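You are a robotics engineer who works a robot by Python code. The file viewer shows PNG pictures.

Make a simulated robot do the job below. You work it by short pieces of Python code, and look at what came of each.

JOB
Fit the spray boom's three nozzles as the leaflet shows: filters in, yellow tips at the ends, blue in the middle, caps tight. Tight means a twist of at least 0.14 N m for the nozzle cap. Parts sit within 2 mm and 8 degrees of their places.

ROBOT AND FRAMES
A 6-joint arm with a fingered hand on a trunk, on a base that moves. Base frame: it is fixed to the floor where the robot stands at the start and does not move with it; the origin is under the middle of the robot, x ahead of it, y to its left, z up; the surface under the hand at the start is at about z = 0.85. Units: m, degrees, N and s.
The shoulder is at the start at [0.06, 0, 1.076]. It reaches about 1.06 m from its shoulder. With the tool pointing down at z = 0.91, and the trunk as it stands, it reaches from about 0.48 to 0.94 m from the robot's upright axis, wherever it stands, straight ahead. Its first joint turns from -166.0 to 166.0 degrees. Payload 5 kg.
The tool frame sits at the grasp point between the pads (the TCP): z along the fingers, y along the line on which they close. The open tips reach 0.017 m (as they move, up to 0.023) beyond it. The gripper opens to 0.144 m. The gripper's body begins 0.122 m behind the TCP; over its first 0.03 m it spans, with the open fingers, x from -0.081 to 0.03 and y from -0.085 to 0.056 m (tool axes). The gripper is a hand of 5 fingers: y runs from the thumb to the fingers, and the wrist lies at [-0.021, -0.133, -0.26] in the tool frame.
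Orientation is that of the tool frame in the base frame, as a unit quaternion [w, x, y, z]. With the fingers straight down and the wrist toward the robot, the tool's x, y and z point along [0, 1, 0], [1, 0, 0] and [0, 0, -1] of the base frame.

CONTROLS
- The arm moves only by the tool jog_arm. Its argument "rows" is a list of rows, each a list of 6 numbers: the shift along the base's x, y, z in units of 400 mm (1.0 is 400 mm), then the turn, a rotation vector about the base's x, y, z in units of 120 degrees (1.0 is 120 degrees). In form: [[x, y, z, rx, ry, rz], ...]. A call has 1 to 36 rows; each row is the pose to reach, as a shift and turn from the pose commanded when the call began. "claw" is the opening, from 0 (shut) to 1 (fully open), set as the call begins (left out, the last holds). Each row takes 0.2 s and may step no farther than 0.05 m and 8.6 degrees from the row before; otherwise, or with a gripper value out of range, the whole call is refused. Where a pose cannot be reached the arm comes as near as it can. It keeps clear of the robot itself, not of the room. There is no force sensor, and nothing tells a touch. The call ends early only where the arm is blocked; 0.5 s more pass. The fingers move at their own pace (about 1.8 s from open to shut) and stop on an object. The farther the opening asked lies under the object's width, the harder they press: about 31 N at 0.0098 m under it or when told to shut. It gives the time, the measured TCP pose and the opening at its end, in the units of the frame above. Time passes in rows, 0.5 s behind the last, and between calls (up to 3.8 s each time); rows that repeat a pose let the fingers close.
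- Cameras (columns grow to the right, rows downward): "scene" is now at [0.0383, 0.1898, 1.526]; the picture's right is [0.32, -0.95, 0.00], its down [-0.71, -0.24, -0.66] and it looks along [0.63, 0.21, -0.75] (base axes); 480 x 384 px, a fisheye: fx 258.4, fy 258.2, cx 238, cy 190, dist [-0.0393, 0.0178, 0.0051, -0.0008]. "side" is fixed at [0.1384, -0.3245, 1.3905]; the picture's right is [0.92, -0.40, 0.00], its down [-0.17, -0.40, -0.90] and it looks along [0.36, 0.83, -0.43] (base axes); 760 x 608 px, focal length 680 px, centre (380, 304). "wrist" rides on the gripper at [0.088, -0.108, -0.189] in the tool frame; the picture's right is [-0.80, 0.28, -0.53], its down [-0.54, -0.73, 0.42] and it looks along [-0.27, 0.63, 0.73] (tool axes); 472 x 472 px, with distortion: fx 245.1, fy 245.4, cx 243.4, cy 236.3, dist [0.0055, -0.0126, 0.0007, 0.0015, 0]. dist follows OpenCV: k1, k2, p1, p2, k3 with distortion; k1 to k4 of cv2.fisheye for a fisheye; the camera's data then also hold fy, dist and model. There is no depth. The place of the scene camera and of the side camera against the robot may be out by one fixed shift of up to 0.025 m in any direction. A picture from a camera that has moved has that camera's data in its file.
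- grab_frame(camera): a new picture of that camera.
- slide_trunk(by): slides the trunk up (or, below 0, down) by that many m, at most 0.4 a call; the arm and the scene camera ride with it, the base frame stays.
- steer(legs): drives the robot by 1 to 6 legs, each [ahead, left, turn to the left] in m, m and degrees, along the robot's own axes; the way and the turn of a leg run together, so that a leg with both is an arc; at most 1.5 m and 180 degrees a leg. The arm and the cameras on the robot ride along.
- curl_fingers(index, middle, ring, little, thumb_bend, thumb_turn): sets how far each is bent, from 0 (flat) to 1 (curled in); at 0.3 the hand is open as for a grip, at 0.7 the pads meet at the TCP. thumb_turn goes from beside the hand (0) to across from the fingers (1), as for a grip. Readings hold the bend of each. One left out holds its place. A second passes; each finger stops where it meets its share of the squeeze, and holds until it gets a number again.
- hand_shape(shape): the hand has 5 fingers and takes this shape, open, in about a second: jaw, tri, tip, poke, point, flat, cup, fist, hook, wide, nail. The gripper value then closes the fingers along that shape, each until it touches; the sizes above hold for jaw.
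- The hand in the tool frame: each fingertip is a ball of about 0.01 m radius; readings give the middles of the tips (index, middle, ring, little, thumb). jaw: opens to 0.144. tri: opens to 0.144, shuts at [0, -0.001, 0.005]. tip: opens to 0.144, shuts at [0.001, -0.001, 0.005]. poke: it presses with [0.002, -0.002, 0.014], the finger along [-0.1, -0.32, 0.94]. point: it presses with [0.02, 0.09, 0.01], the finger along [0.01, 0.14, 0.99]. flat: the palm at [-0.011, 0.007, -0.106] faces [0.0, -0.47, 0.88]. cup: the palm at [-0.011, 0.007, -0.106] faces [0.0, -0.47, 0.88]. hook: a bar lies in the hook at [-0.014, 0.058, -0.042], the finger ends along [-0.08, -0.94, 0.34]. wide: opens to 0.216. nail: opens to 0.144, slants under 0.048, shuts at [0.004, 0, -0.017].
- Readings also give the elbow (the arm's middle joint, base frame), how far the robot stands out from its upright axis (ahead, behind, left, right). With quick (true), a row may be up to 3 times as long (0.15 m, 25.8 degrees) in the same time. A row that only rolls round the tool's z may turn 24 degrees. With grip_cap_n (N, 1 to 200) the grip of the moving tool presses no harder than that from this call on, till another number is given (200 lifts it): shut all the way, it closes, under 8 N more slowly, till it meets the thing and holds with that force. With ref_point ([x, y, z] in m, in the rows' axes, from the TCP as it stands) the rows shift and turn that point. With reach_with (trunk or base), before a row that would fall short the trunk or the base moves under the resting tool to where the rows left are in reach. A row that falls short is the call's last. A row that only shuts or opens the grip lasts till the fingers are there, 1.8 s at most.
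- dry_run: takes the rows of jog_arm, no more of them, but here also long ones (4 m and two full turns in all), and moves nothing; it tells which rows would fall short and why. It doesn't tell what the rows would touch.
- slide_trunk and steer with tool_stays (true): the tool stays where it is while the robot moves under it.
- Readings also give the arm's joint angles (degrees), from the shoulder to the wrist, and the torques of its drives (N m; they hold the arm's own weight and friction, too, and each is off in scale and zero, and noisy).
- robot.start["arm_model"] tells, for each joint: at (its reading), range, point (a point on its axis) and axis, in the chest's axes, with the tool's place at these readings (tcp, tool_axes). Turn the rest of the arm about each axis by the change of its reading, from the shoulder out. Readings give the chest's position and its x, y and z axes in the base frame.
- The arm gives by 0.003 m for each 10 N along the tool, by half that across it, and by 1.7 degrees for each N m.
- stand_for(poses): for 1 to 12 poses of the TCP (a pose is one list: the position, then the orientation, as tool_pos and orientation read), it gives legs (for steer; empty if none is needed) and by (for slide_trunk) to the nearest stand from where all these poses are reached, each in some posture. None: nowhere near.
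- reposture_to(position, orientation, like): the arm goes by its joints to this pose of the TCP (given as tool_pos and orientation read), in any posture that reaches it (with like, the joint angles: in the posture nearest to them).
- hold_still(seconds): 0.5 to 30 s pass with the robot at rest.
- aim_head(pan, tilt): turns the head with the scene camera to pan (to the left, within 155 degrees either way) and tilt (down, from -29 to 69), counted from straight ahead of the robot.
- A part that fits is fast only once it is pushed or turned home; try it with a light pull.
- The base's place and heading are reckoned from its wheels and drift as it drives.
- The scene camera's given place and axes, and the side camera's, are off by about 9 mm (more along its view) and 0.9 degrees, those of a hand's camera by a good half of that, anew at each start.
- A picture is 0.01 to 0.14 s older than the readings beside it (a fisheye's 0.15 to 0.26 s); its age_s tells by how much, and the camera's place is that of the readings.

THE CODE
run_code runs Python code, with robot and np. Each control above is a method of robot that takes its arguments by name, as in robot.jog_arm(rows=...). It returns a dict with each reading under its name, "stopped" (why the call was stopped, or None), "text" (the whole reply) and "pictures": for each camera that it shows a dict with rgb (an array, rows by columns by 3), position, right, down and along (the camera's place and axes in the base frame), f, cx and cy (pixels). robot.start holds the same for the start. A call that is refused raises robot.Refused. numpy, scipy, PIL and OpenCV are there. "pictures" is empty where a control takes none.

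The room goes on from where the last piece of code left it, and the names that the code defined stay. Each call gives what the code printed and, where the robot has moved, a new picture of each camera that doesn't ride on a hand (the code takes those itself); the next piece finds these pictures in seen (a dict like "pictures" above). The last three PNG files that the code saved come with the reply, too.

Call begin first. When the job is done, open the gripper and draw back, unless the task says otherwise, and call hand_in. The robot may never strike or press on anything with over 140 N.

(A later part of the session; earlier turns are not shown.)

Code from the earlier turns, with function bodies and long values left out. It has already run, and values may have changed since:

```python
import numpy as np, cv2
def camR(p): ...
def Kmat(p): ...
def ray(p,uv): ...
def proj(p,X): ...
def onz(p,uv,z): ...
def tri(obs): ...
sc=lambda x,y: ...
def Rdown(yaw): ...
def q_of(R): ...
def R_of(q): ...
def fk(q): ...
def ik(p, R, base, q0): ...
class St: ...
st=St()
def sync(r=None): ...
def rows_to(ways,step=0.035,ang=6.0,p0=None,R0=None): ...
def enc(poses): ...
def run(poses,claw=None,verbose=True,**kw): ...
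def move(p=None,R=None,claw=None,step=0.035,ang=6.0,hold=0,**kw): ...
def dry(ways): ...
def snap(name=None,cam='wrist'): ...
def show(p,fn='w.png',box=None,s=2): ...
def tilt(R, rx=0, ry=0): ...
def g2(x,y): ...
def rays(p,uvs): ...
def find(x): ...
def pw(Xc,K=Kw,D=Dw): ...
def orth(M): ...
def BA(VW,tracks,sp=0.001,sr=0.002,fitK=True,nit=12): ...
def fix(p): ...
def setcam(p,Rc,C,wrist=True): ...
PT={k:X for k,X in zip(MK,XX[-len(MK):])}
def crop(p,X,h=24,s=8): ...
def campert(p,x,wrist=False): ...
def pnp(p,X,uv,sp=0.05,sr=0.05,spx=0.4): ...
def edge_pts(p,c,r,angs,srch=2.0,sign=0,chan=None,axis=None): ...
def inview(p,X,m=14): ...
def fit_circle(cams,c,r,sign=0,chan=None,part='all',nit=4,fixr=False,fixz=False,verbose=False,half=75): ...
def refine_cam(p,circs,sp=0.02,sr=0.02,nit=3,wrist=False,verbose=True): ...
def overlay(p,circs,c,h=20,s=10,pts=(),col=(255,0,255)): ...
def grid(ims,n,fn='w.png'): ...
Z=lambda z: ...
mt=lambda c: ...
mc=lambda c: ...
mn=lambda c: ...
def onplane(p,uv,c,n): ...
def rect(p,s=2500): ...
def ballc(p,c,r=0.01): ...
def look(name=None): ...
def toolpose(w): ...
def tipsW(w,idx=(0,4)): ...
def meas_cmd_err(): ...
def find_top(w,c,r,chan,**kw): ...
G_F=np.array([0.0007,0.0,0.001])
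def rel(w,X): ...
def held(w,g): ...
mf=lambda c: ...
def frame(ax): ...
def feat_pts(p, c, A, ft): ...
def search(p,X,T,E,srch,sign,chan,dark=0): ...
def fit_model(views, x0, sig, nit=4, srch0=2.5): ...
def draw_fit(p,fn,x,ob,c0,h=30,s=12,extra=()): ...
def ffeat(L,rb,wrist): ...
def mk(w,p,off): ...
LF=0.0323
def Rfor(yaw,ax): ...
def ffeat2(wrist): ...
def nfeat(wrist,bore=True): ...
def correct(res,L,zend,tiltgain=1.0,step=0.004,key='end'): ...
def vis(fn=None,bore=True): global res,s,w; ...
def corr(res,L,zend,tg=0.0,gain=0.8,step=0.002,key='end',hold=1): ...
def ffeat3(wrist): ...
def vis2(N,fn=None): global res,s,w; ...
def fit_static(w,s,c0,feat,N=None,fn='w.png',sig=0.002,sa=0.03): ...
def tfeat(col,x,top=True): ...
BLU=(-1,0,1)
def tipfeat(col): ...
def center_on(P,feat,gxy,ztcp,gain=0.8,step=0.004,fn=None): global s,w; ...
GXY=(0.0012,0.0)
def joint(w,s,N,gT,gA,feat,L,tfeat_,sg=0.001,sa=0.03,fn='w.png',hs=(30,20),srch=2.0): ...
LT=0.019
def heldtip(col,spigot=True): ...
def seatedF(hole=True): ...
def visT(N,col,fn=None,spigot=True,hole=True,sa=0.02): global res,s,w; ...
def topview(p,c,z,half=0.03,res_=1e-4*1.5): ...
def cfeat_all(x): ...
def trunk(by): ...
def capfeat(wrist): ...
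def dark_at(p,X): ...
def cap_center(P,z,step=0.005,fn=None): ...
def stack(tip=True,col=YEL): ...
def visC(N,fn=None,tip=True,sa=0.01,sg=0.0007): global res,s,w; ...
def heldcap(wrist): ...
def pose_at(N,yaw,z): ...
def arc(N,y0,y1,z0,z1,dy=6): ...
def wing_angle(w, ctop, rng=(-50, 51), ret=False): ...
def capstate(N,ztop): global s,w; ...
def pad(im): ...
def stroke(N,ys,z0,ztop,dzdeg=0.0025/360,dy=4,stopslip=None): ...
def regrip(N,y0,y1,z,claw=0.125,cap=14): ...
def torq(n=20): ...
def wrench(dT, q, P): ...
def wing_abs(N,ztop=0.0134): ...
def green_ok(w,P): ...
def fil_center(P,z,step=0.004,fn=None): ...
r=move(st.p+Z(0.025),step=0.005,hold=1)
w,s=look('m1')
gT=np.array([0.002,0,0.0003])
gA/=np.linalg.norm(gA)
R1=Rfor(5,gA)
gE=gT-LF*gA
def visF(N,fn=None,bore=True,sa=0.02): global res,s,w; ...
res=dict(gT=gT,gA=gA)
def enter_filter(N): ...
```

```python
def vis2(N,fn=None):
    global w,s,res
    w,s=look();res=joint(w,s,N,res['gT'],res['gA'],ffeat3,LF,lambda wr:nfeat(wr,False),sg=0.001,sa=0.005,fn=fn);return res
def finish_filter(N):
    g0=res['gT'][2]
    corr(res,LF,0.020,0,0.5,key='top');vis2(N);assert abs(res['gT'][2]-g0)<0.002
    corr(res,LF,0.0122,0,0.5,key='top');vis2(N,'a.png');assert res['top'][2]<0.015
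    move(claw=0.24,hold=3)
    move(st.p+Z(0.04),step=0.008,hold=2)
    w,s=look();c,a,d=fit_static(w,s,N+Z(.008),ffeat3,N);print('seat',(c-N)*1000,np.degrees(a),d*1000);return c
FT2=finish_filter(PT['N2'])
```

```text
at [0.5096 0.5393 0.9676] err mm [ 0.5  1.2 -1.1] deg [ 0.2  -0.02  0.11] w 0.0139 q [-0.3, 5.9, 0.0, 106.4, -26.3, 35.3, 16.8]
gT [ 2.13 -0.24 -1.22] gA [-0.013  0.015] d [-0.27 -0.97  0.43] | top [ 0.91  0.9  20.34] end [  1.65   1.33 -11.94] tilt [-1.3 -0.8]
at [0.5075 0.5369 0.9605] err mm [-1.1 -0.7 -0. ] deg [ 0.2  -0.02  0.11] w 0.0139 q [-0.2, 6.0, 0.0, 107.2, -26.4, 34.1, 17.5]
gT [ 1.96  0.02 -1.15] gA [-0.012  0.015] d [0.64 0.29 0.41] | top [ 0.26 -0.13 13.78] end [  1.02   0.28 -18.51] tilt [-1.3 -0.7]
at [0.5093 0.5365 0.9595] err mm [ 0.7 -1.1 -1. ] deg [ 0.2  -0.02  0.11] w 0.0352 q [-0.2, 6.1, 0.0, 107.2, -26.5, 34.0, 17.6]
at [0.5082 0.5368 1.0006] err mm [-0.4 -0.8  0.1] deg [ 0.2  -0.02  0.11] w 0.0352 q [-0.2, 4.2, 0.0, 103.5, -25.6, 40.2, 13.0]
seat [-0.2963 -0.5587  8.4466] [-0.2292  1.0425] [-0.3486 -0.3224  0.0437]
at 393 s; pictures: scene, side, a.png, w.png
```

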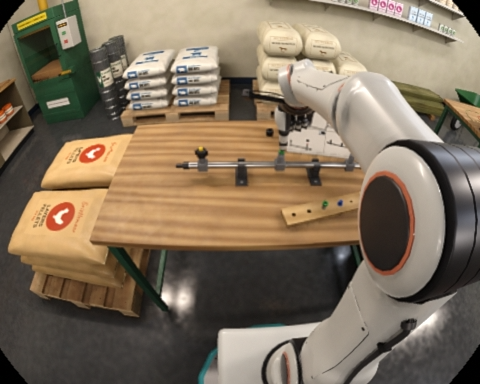

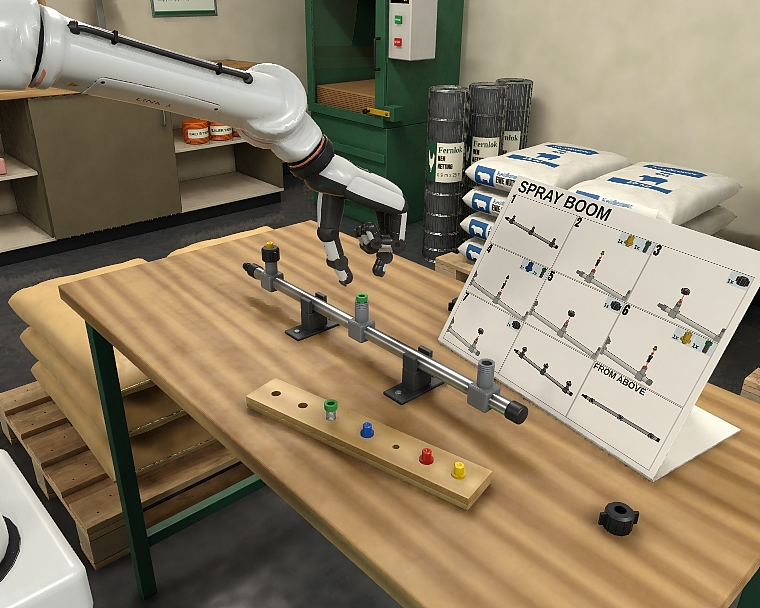

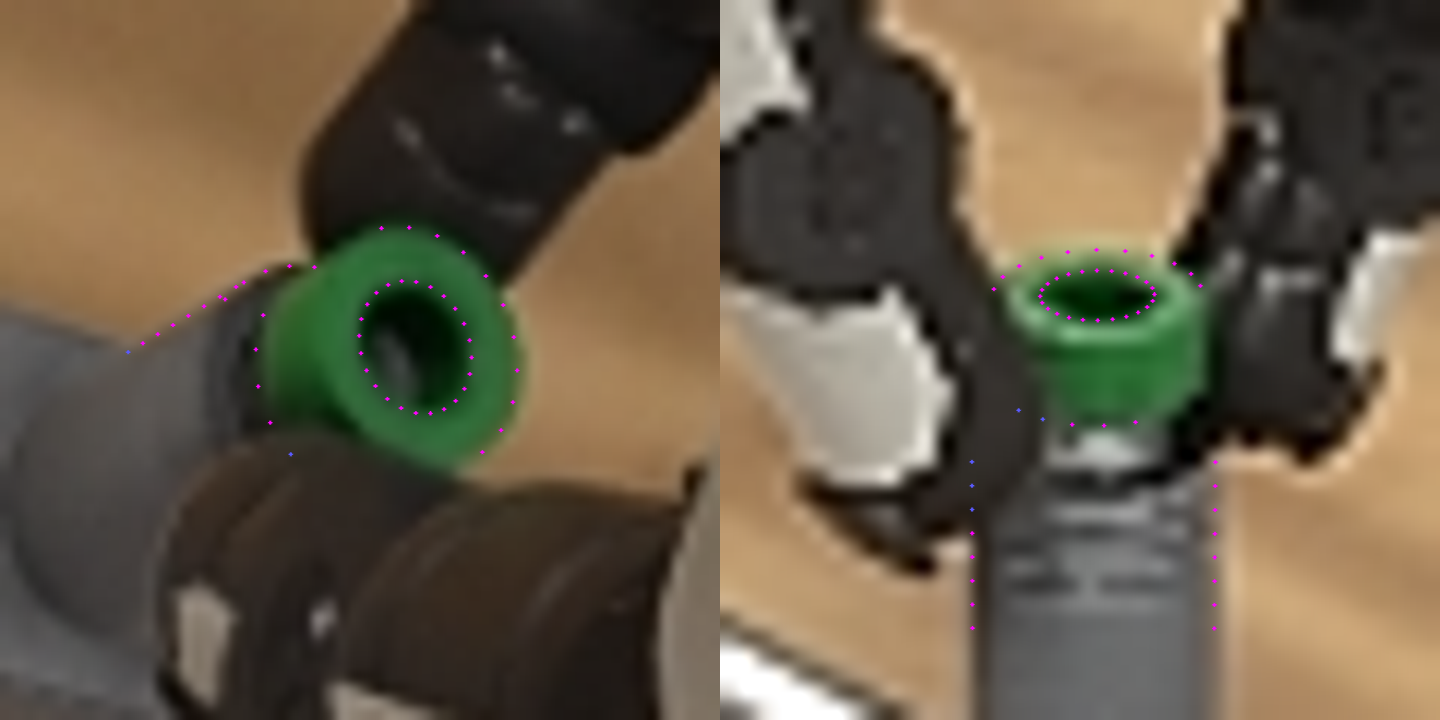

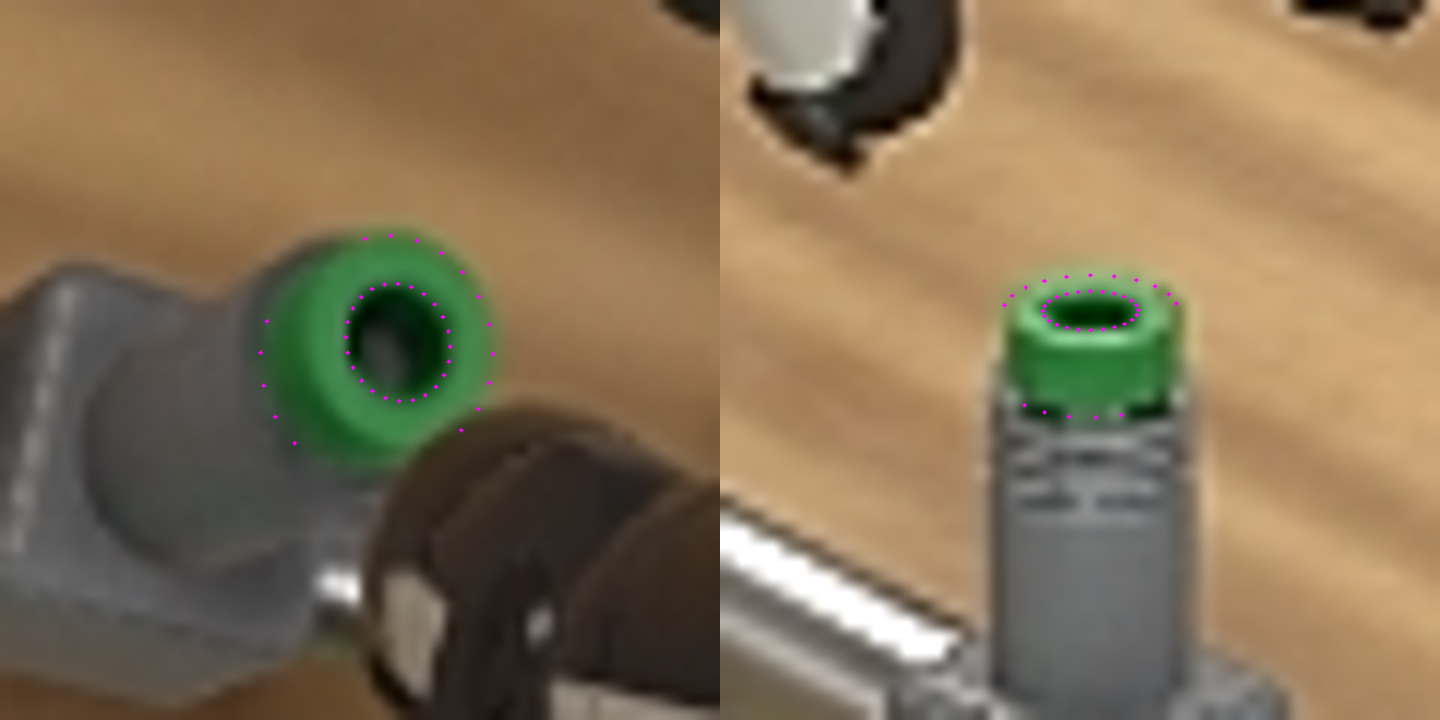

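```python
def col_ok(w,P,col):
    u,v=np.round(proj(w,P-Z(0.011)+R_of(st.last['orientation']).apply([0.0075,0,0]))).astype(int);c=w['rgb'][v,u].astype(float)
    return (c[2]>c[0]+15) if col==BLU else (c[2]<0.35*c[1])
def tip_center(P,col,z,step=0.004,fn=None):
    w_,s_=look()
    if not col_ok(w_,P,col): show(w_);raise RuntimeError('tip not at its place')
    return center_on(P,tipfeat(col),GXY,z,step=step,fn=fn)
def approach_tip(k,col,yaw=10):
    move(st.p*[1,1,0]+Z(1.03),step=0.02,verbose=False)
    move(PT[k]+Z(0.15),Rdown(yaw),claw=0.17,verbose=False)
    move(PT[k]+Z(0.03),step=0.02,hold=2)
    w,s=look();assert col_ok(w,PT[k],col)
    c,a,d=fit_static(w,s,PT[k],tipfeat(col),sa=0.003,sig=0.001,fn=None);print((c-PT[k])*1000);PT[k]=np.r_[c[:2],0.881]
    tip_center(PT[k],col,0.893)
    tip_center(PT[k],col,0.888,step=0.002)
    e=tip_center(PT[k],col,None)
    if np.hypot(e[0]-GXY[0],e[1])>0.0007: tip_center(PT[k],col,0.888,step=0.002)
    tip_center(PT[k],col,0.8856,step=0.002)
    tip_center(PT[k],col,None,fn='w.png')
approach_tip('B',BLU)
```

```text
at [0.4242 0.3209 0.9101] err mm [-1.7 -1.8 -0.4] deg [ 0.48  0.04 -0.02] w 0.0261 q [30.0, -4.7, 0.0, 125.9, 21.7, 31.1, -51.9]
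[-0.482  -0.0844  0.5133]
rel [ 0.22  0.69 29.76] tcp z 0.9108 [0.0, 0.0208, 0.0055] [0.0003, -0.0234, 0.0044]
at [0.4241 0.3198 0.8908] err mm [-2.5 -2.2 -1.9] deg [ 0.48  0.04 -0.02] w 0.0261 q [30.3, -3.2, 0.0, 127.4, 26.1, 28.2, -55.2]
rel [ 1.43  1.84 10.31] tcp z 0.8913 [0.0, 0.0208, 0.0055] [0.0003, -0.0234, 0.0044]
at [0.4259 0.3214 0.8888] err mm [-2.1 -1.1 -0.6] deg [ 0.48  0.04 -0.02] w 0.0261 q [30.1, -2.7, 0.0, 127.3, 26.5, 27.7, -55.3]
rel [ 1.61 -0.59  6.96] tcp z 0.888 [0.0, 0.0208, 0.0055] [0.0003, -0.0234, 0.0044]
rel [ 1.63 -0.6   6.98] tcp z 0.8881 [0.0, 0.0208, 0.0055] [0.0003, -0.0234, 0.0044]
at [0.4259 0.3213 0.889 ] err mm [-1.6 -1.4 -0.3] deg [ 0.41 -0.05 -0.02] w 0.0261 q [30.1, -2.7, 0.0, 127.3, 26.5, 27.7, -55.4]
rel [ 1.61 -0.58  7.11] tcp z 0.8882 [0.0, 0.0208, 0.0055] [0.0003, -0.0234, 0.0044]
at [0.426  0.3204 0.8852] err mm [-1.  -2.5 -1.5] deg [ 0.41 -0.05 -0.02] w 0.0261 q [30.0, -2.6, 0.0, 127.6, 27.1, 27.2, -55.7]
rel [ 1.12 -0.23  4.08] tcp z 0.8852 [0.0, 0.0208, 0.0055] [0.0003, -0.0234, 0.0044]
at 401 s; pictures: scene, side, w.png
```

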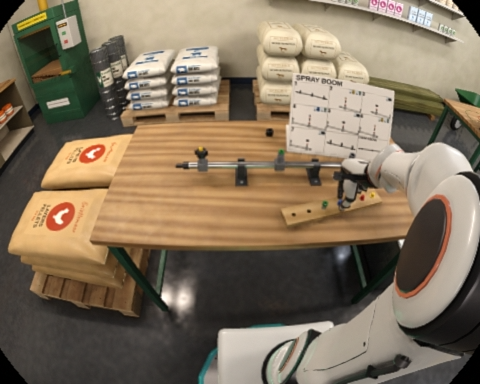

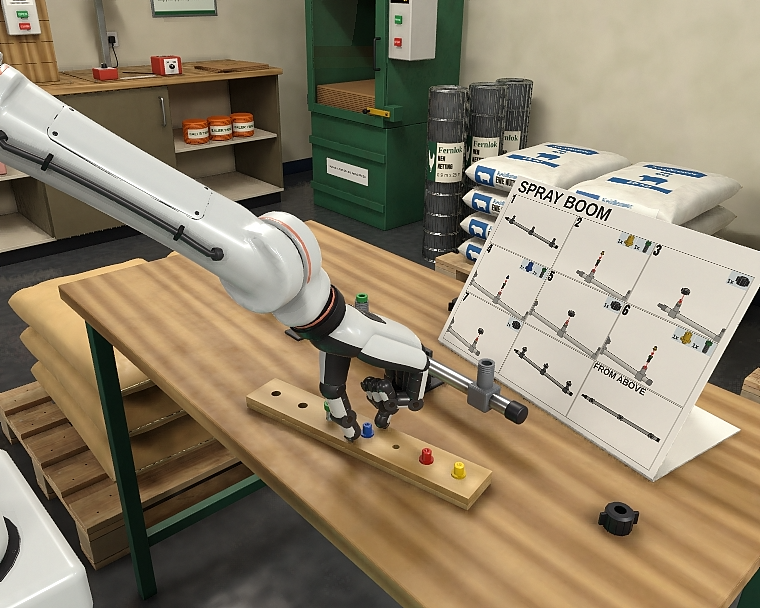

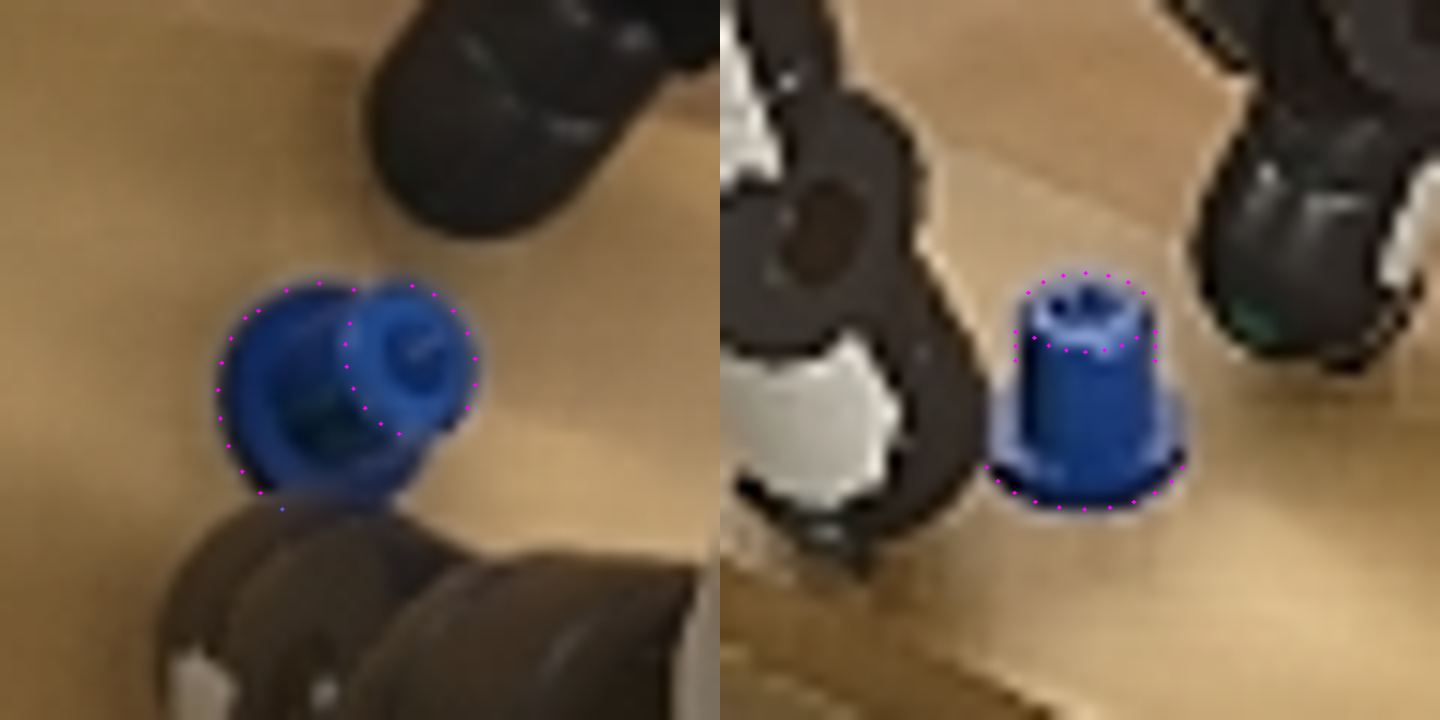

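```python
move(st.p-Z(0.0008),hold=1);tip_center(PT['B'],BLU,None)
def pick_tip(k):
    r=move(claw=0.045,hold=4,grip_cap_n=14);print(r['fingertips'][0],r['fingertips'][4])
    w1,s1=look()
    r=move(st.p+Z(0.010),step=0.0012,hold=3);print(r['fingertips'][0],r['fingertips'][4])
    w,s=look()
    grid([overlay(p,[],PT[k]+Z(z),h,720//(2*h)) for p,h,z in ((w1,30,-.005),(s1,24,-.005),(w,30,.003),(s,24,.003))],2)
pick_tip('B')
```

```text
at [0.4258 0.3205 0.8855] err mm [-1.2 -2.4 -0.4] deg [ 0.42 -0.21 -0.18] w 0.0253 q [30.0, -2.7, 0.0, 127.6, 27.2, 27.3, -55.8]
rel [ 1.06 -0.05  4.45] tcp z 0.8855 [-0.0002, 0.0226, 0.0058] [0.0003, -0.0234, 0.0044]
at [0.4257 0.3204 0.8852] err mm [-1.3 -2.5 -0.7] deg [ 0.42 -0.21 -0.18] w 0.0087 q [30.1, -2.6, 0.0, 127.7, 27.4, 27.2, -56.0]
[0.0025, 0.0115, 0.0054] [0.001, -0.0153, 0.0041]
at [0.427  0.3215 0.8935] err mm [ 0.  -1.4 -2.4] deg [ 0.32  0.03 -0.02] w 0.0095 q [30.0, -3.2, 0.0, 126.8, 25.0, 28.6, -54.1]
[0.0012, 0.0129, 0.0052] [0.0007, -0.0139, 0.0029]
at 407 s; pictures: scene, side, w.png
```

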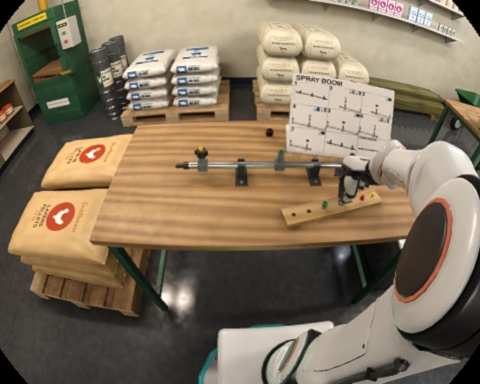

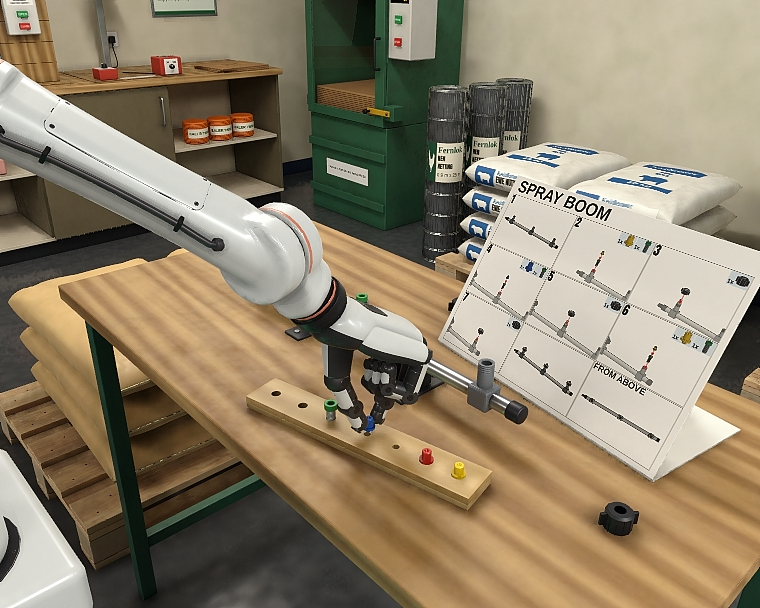

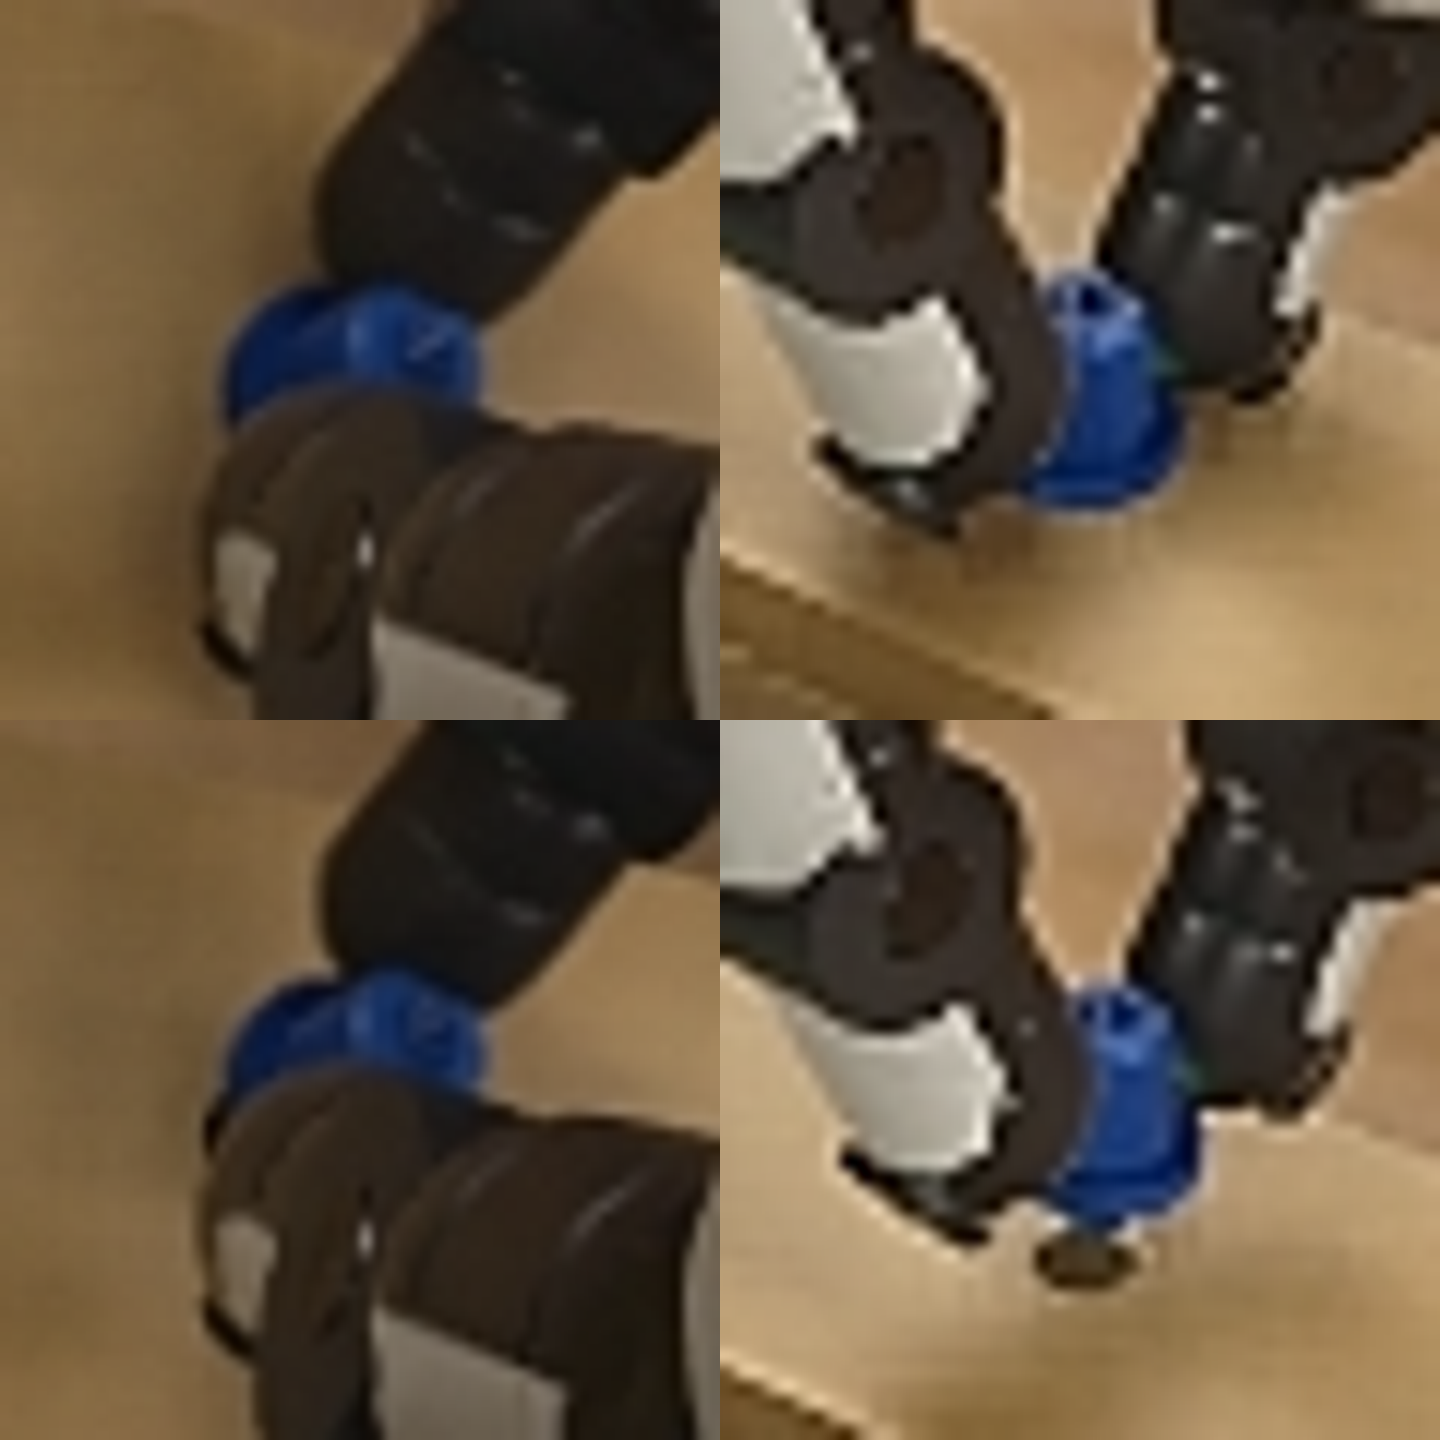

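```python
def carry_tip(FT,col,yaw):
    global res
    move(st.p*[1,1,0]+Z(1.02),step=0.015,verbose=False)
    gT=np.array([0.0018,0.0005,0.0038]);gA=np.array([0.02,0.08,-1.]);gA/=np.linalg.norm(gA)
    R1=Rfor(yaw,gA)
    move(FT+Z(0.045)-R1.apply(gT-LT*gA),R1,step=0.02,ang=4,verbose=False)
    move(FT+Z(0.014)-R1.apply(gT-LT*gA),R1,step=0.008,hold=2)
    res=dict(gT=gT,gA=gA);visT(FT,col,None,sa=0.06);visT(FT,col,'w.png',sa=0.06)
carry_tip(FT2,BLU,-10)
```

```text
at [0.5062 0.5344 0.9929] err mm [-0.2 -2.6 -0.6] deg [ 0.22 -0.06  0.1 ] w 0.0081 q [-4.5, 4.2, 0.0, 105.7, -45.5, 44.2, 43.1]
gT [1.47 1.27 3.92] gA [0.056 0.087] d [-0.43  0.49 -0.38] | top [ 0.05 -2.1  31.9 ] end [-0.18 -2.66 12.91] tilt [0.7 1.7]
gT [1.42 1.42 4.07] gA [0.057 0.086] d [-0.53  0.6  -0.22] | top [ 0.09 -2.06 31.93] end [-0.13 -2.66 12.94] tilt [0.7 1.8]
at 413 s; pictures: scene, side, w.png
```

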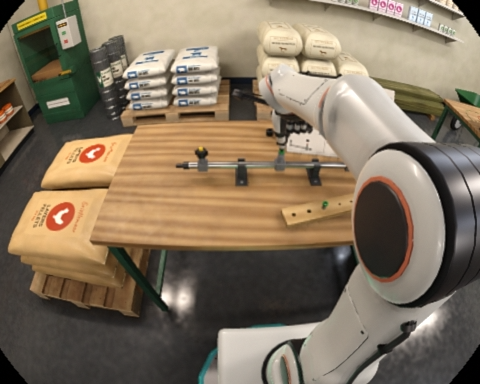

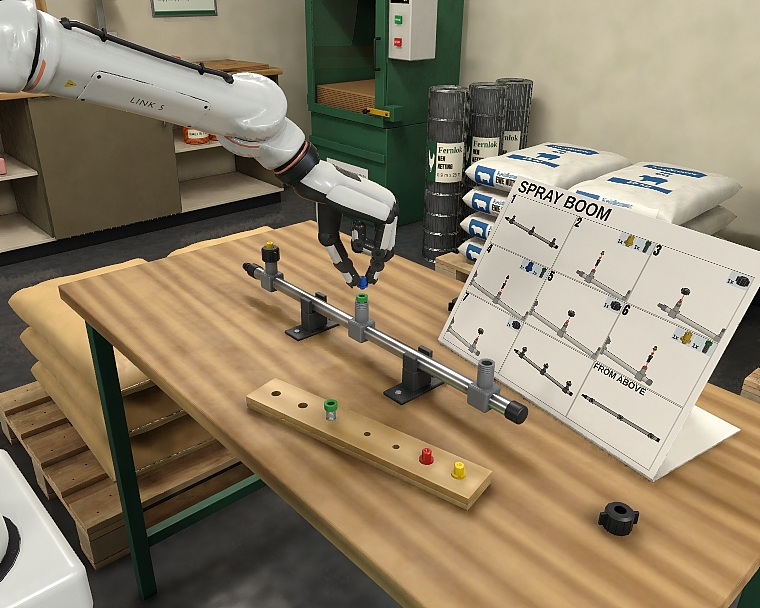

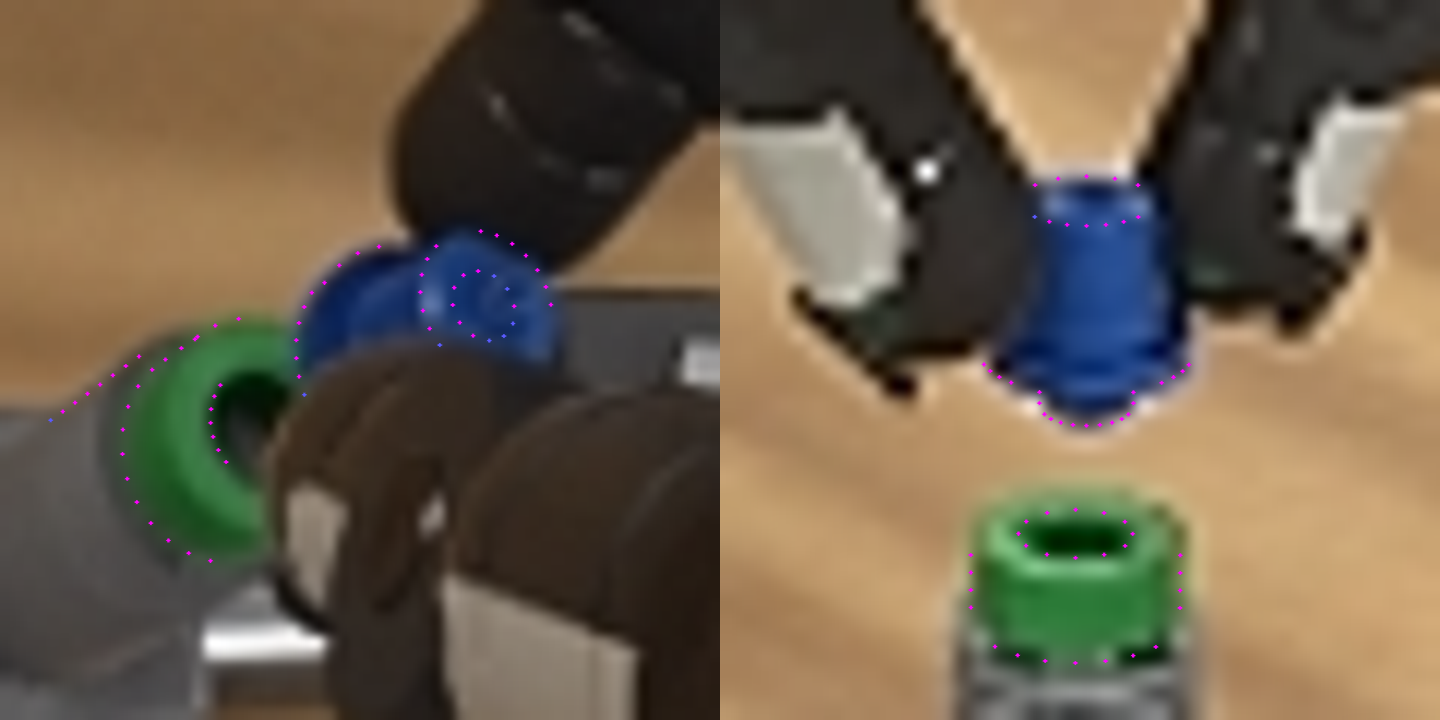

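```python
def enter_tip(FT,col):
    corr(res,LT,0.006,0.7,0.9,step=0.003);visT(FT,col,hole=True)
    for i in range(7):
        corr(res,LT,0.0016,0,0.7);visT(FT,col,'a.png',hole=False)
        if np.linalg.norm(res['end'][:2])<0.00065 and res['end'][2]<0.0024: break
    else: print('not centred');return
    g0=res['gT'][2]
    corr(res,LT,-0.002,0,0.4,step=0.0015);visT(FT,col,'w.png',spigot=False,hole=False,sa=0.01)
    if abs(res['gT'][2]-g0)<0.0012:
        corr(res,LT,-0.0046,0,0.4,step=0.0015);visT(FT,col,'w.png',spigot=False,hole=False,sa=0.01)
enter_tip(FT2,BLU)
```

```text
at [0.5057 0.5361 0.9848] err mm [-0.7 -2.8 -1.7] deg [ 0.22 -0.03  0.16] w 0.0079 q [-4.3, 4.0, 0.0, 107.2, -45.2, 41.7, 45.3]
gT [1.47 1.19 4.13] gA [0.056 0.092] d [-0.45  0.73 -0.36] | top [-0.55  0.39 24.28] end [-0.69  0.22  5.29] tilt [0.4 0.5]
at [0.5062 0.5379 0.9812] err mm [-0.7 -0.8 -1.6] deg [ 0.22 -0.03  0.16] w 0.007 q [-4.3, 4.1, 0.0, 107.6, -45.5, 41.1, 46.0]
gT [1.48 1.33 4.34] gA [0.042 0.099] d [-0.44  0.15 -0.48] | top [-0.37 -0.07 19.82] end [-0.6   0.04  0.82] tilt [ 0.7 -0.3]
at [0.5056 0.5384 0.9786] err mm [-1.5 -0.3 -1.4] deg [ 0.22 -0.03  0.16] w 0.0058 q [-4.4, 4.3, 0.0, 107.9, -45.8, 40.8, 46.6]
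gT [1.31 0.72 4.85] gA [0.041 0.098] d [-1.17 -0.13 -0.87] | top [-0.71  0.07 16.37] end [-0.91  0.18 -2.63] tilt [ 0.6 -0.3]
at [0.5072 0.5378 0.9766] err mm [-0.3 -0.8 -1.4] deg [ 0.22 -0.03  0.16] w 0.007 q [-4.3, 4.5, 0.0, 107.9, -45.9, 40.5, 46.9]
gT [0.95 0.86 4.8 ] gA [0.044 0.096] d [-0.45 -0.35 -0.41] | top [-0.15 -0.41 14.59] end [-0.34 -0.35 -4.41] tilt [ 0.6 -0.2]
at 418 s; pictures: scene, side, a.png, w.png
```

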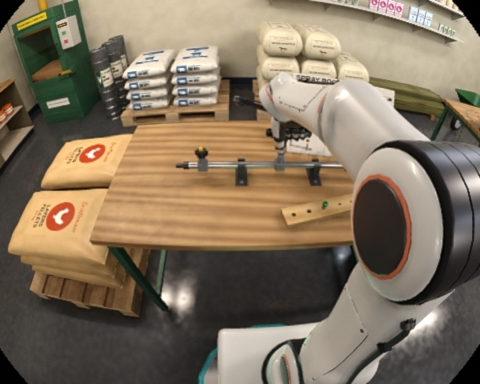

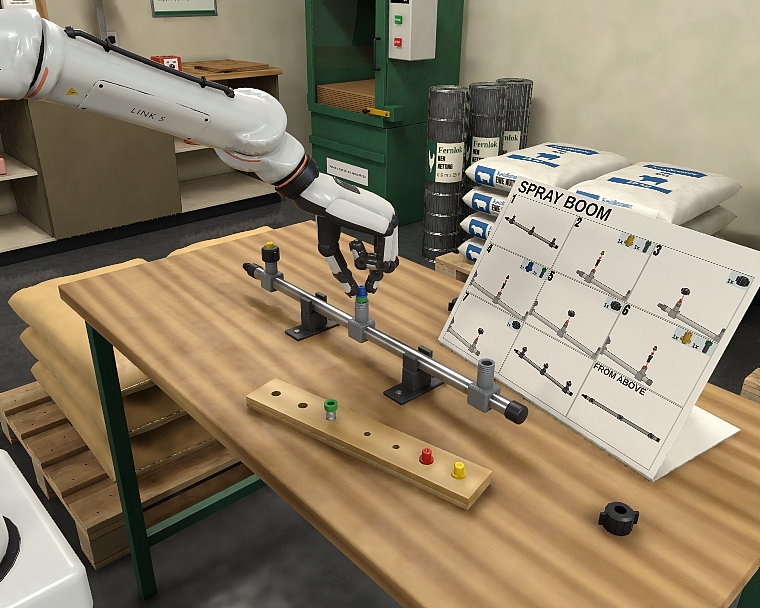

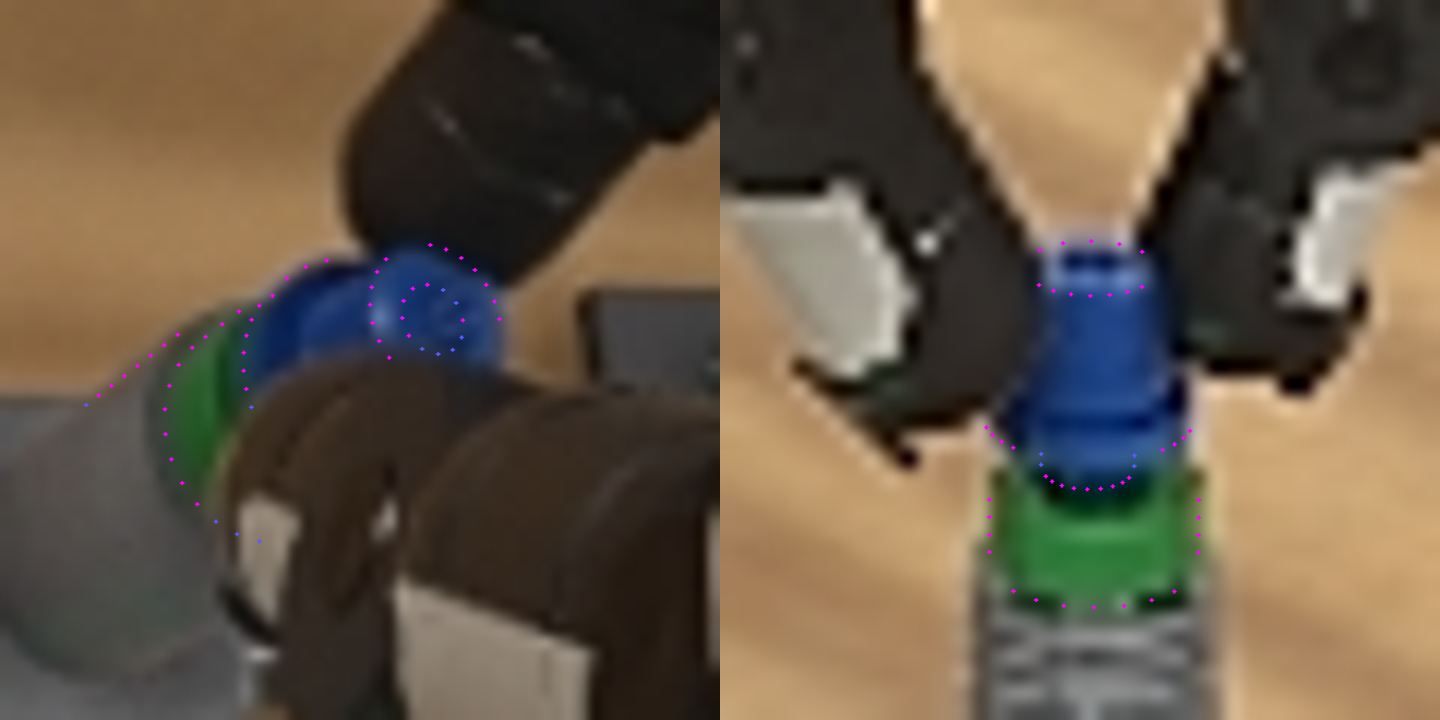

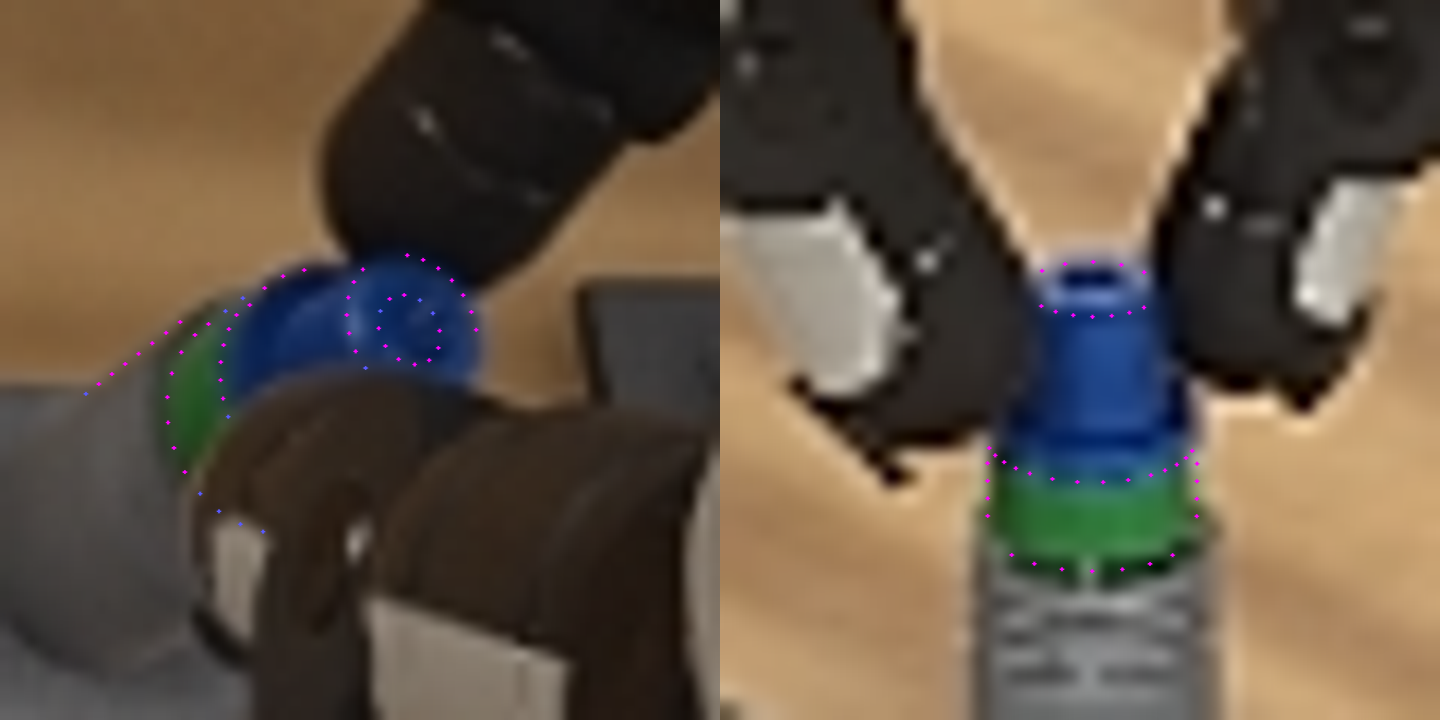

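```python
def release_tip(FT,N,col):
    move(st.p-Z(0.0005),hold=1)
    move(claw=0.2,hold=3)
    move(st.p+Z(0.035),step=0.007,hold=2)
    w,s=look()
    c,a,d=fit_static(w,s,FT+Z(.014),tipfeat(col),N,sa=0.03,sig=0.001,fn='a.png');print('tip seat',(c-N)*1000,np.degrees(a),d*1000);return c
TT2=release_tip(FT2,PT['N2'],BLU)
move(st.p*[1,1,0]+Z(1.03),step=0.02,verbose=False)
move([0.60,0.60,1.0],Rdown(-10),step=0.025,hold=2)
w,s=look('n1');show(w,'w.png',s=2.5)
print(dark_at(w,PT['C2']))
```

```text
at [0.5072 0.5378 0.9765] err mm [-0.3 -0.8 -1. ] deg [ 0.22 -0.03  0.16] w 0.0069 q [-4.3, 4.5, 0.0, 107.9, -45.9, 40.5, 46.9]
at [0.5072 0.5378 0.9766] err mm [-0.3 -0.8 -0.9] deg [ 0.22 -0.03  0.16] w 0.0299 q [-4.3, 4.5, 0.0, 107.9, -45.9, 40.5, 46.9]
at [0.5052 0.5382 1.0108] err mm [-2.3 -0.4 -1.7] deg [ 0.22 -0.03  0.16] w 0.0299 q [-4.3, 3.1, 0.0, 104.7, -43.8, 45.0, 41.4]
tip seat [-0.1946 -0.4165 22.902 ] [-0.2772  0.955 ] [-0.1745  0.2145 -0.1567]
at [0.6016 0.6002 1.0001] err mm [1.6 0.2 0.1] deg [ 0.22 -0.26  0.02] w 0.0299 q [-6.0, 24.8, 0.0, 76.1, -42.0, 58.6, 30.9]
0.2962962962962963
at 425 s; pictures: scene, side, a.png, w.png
```

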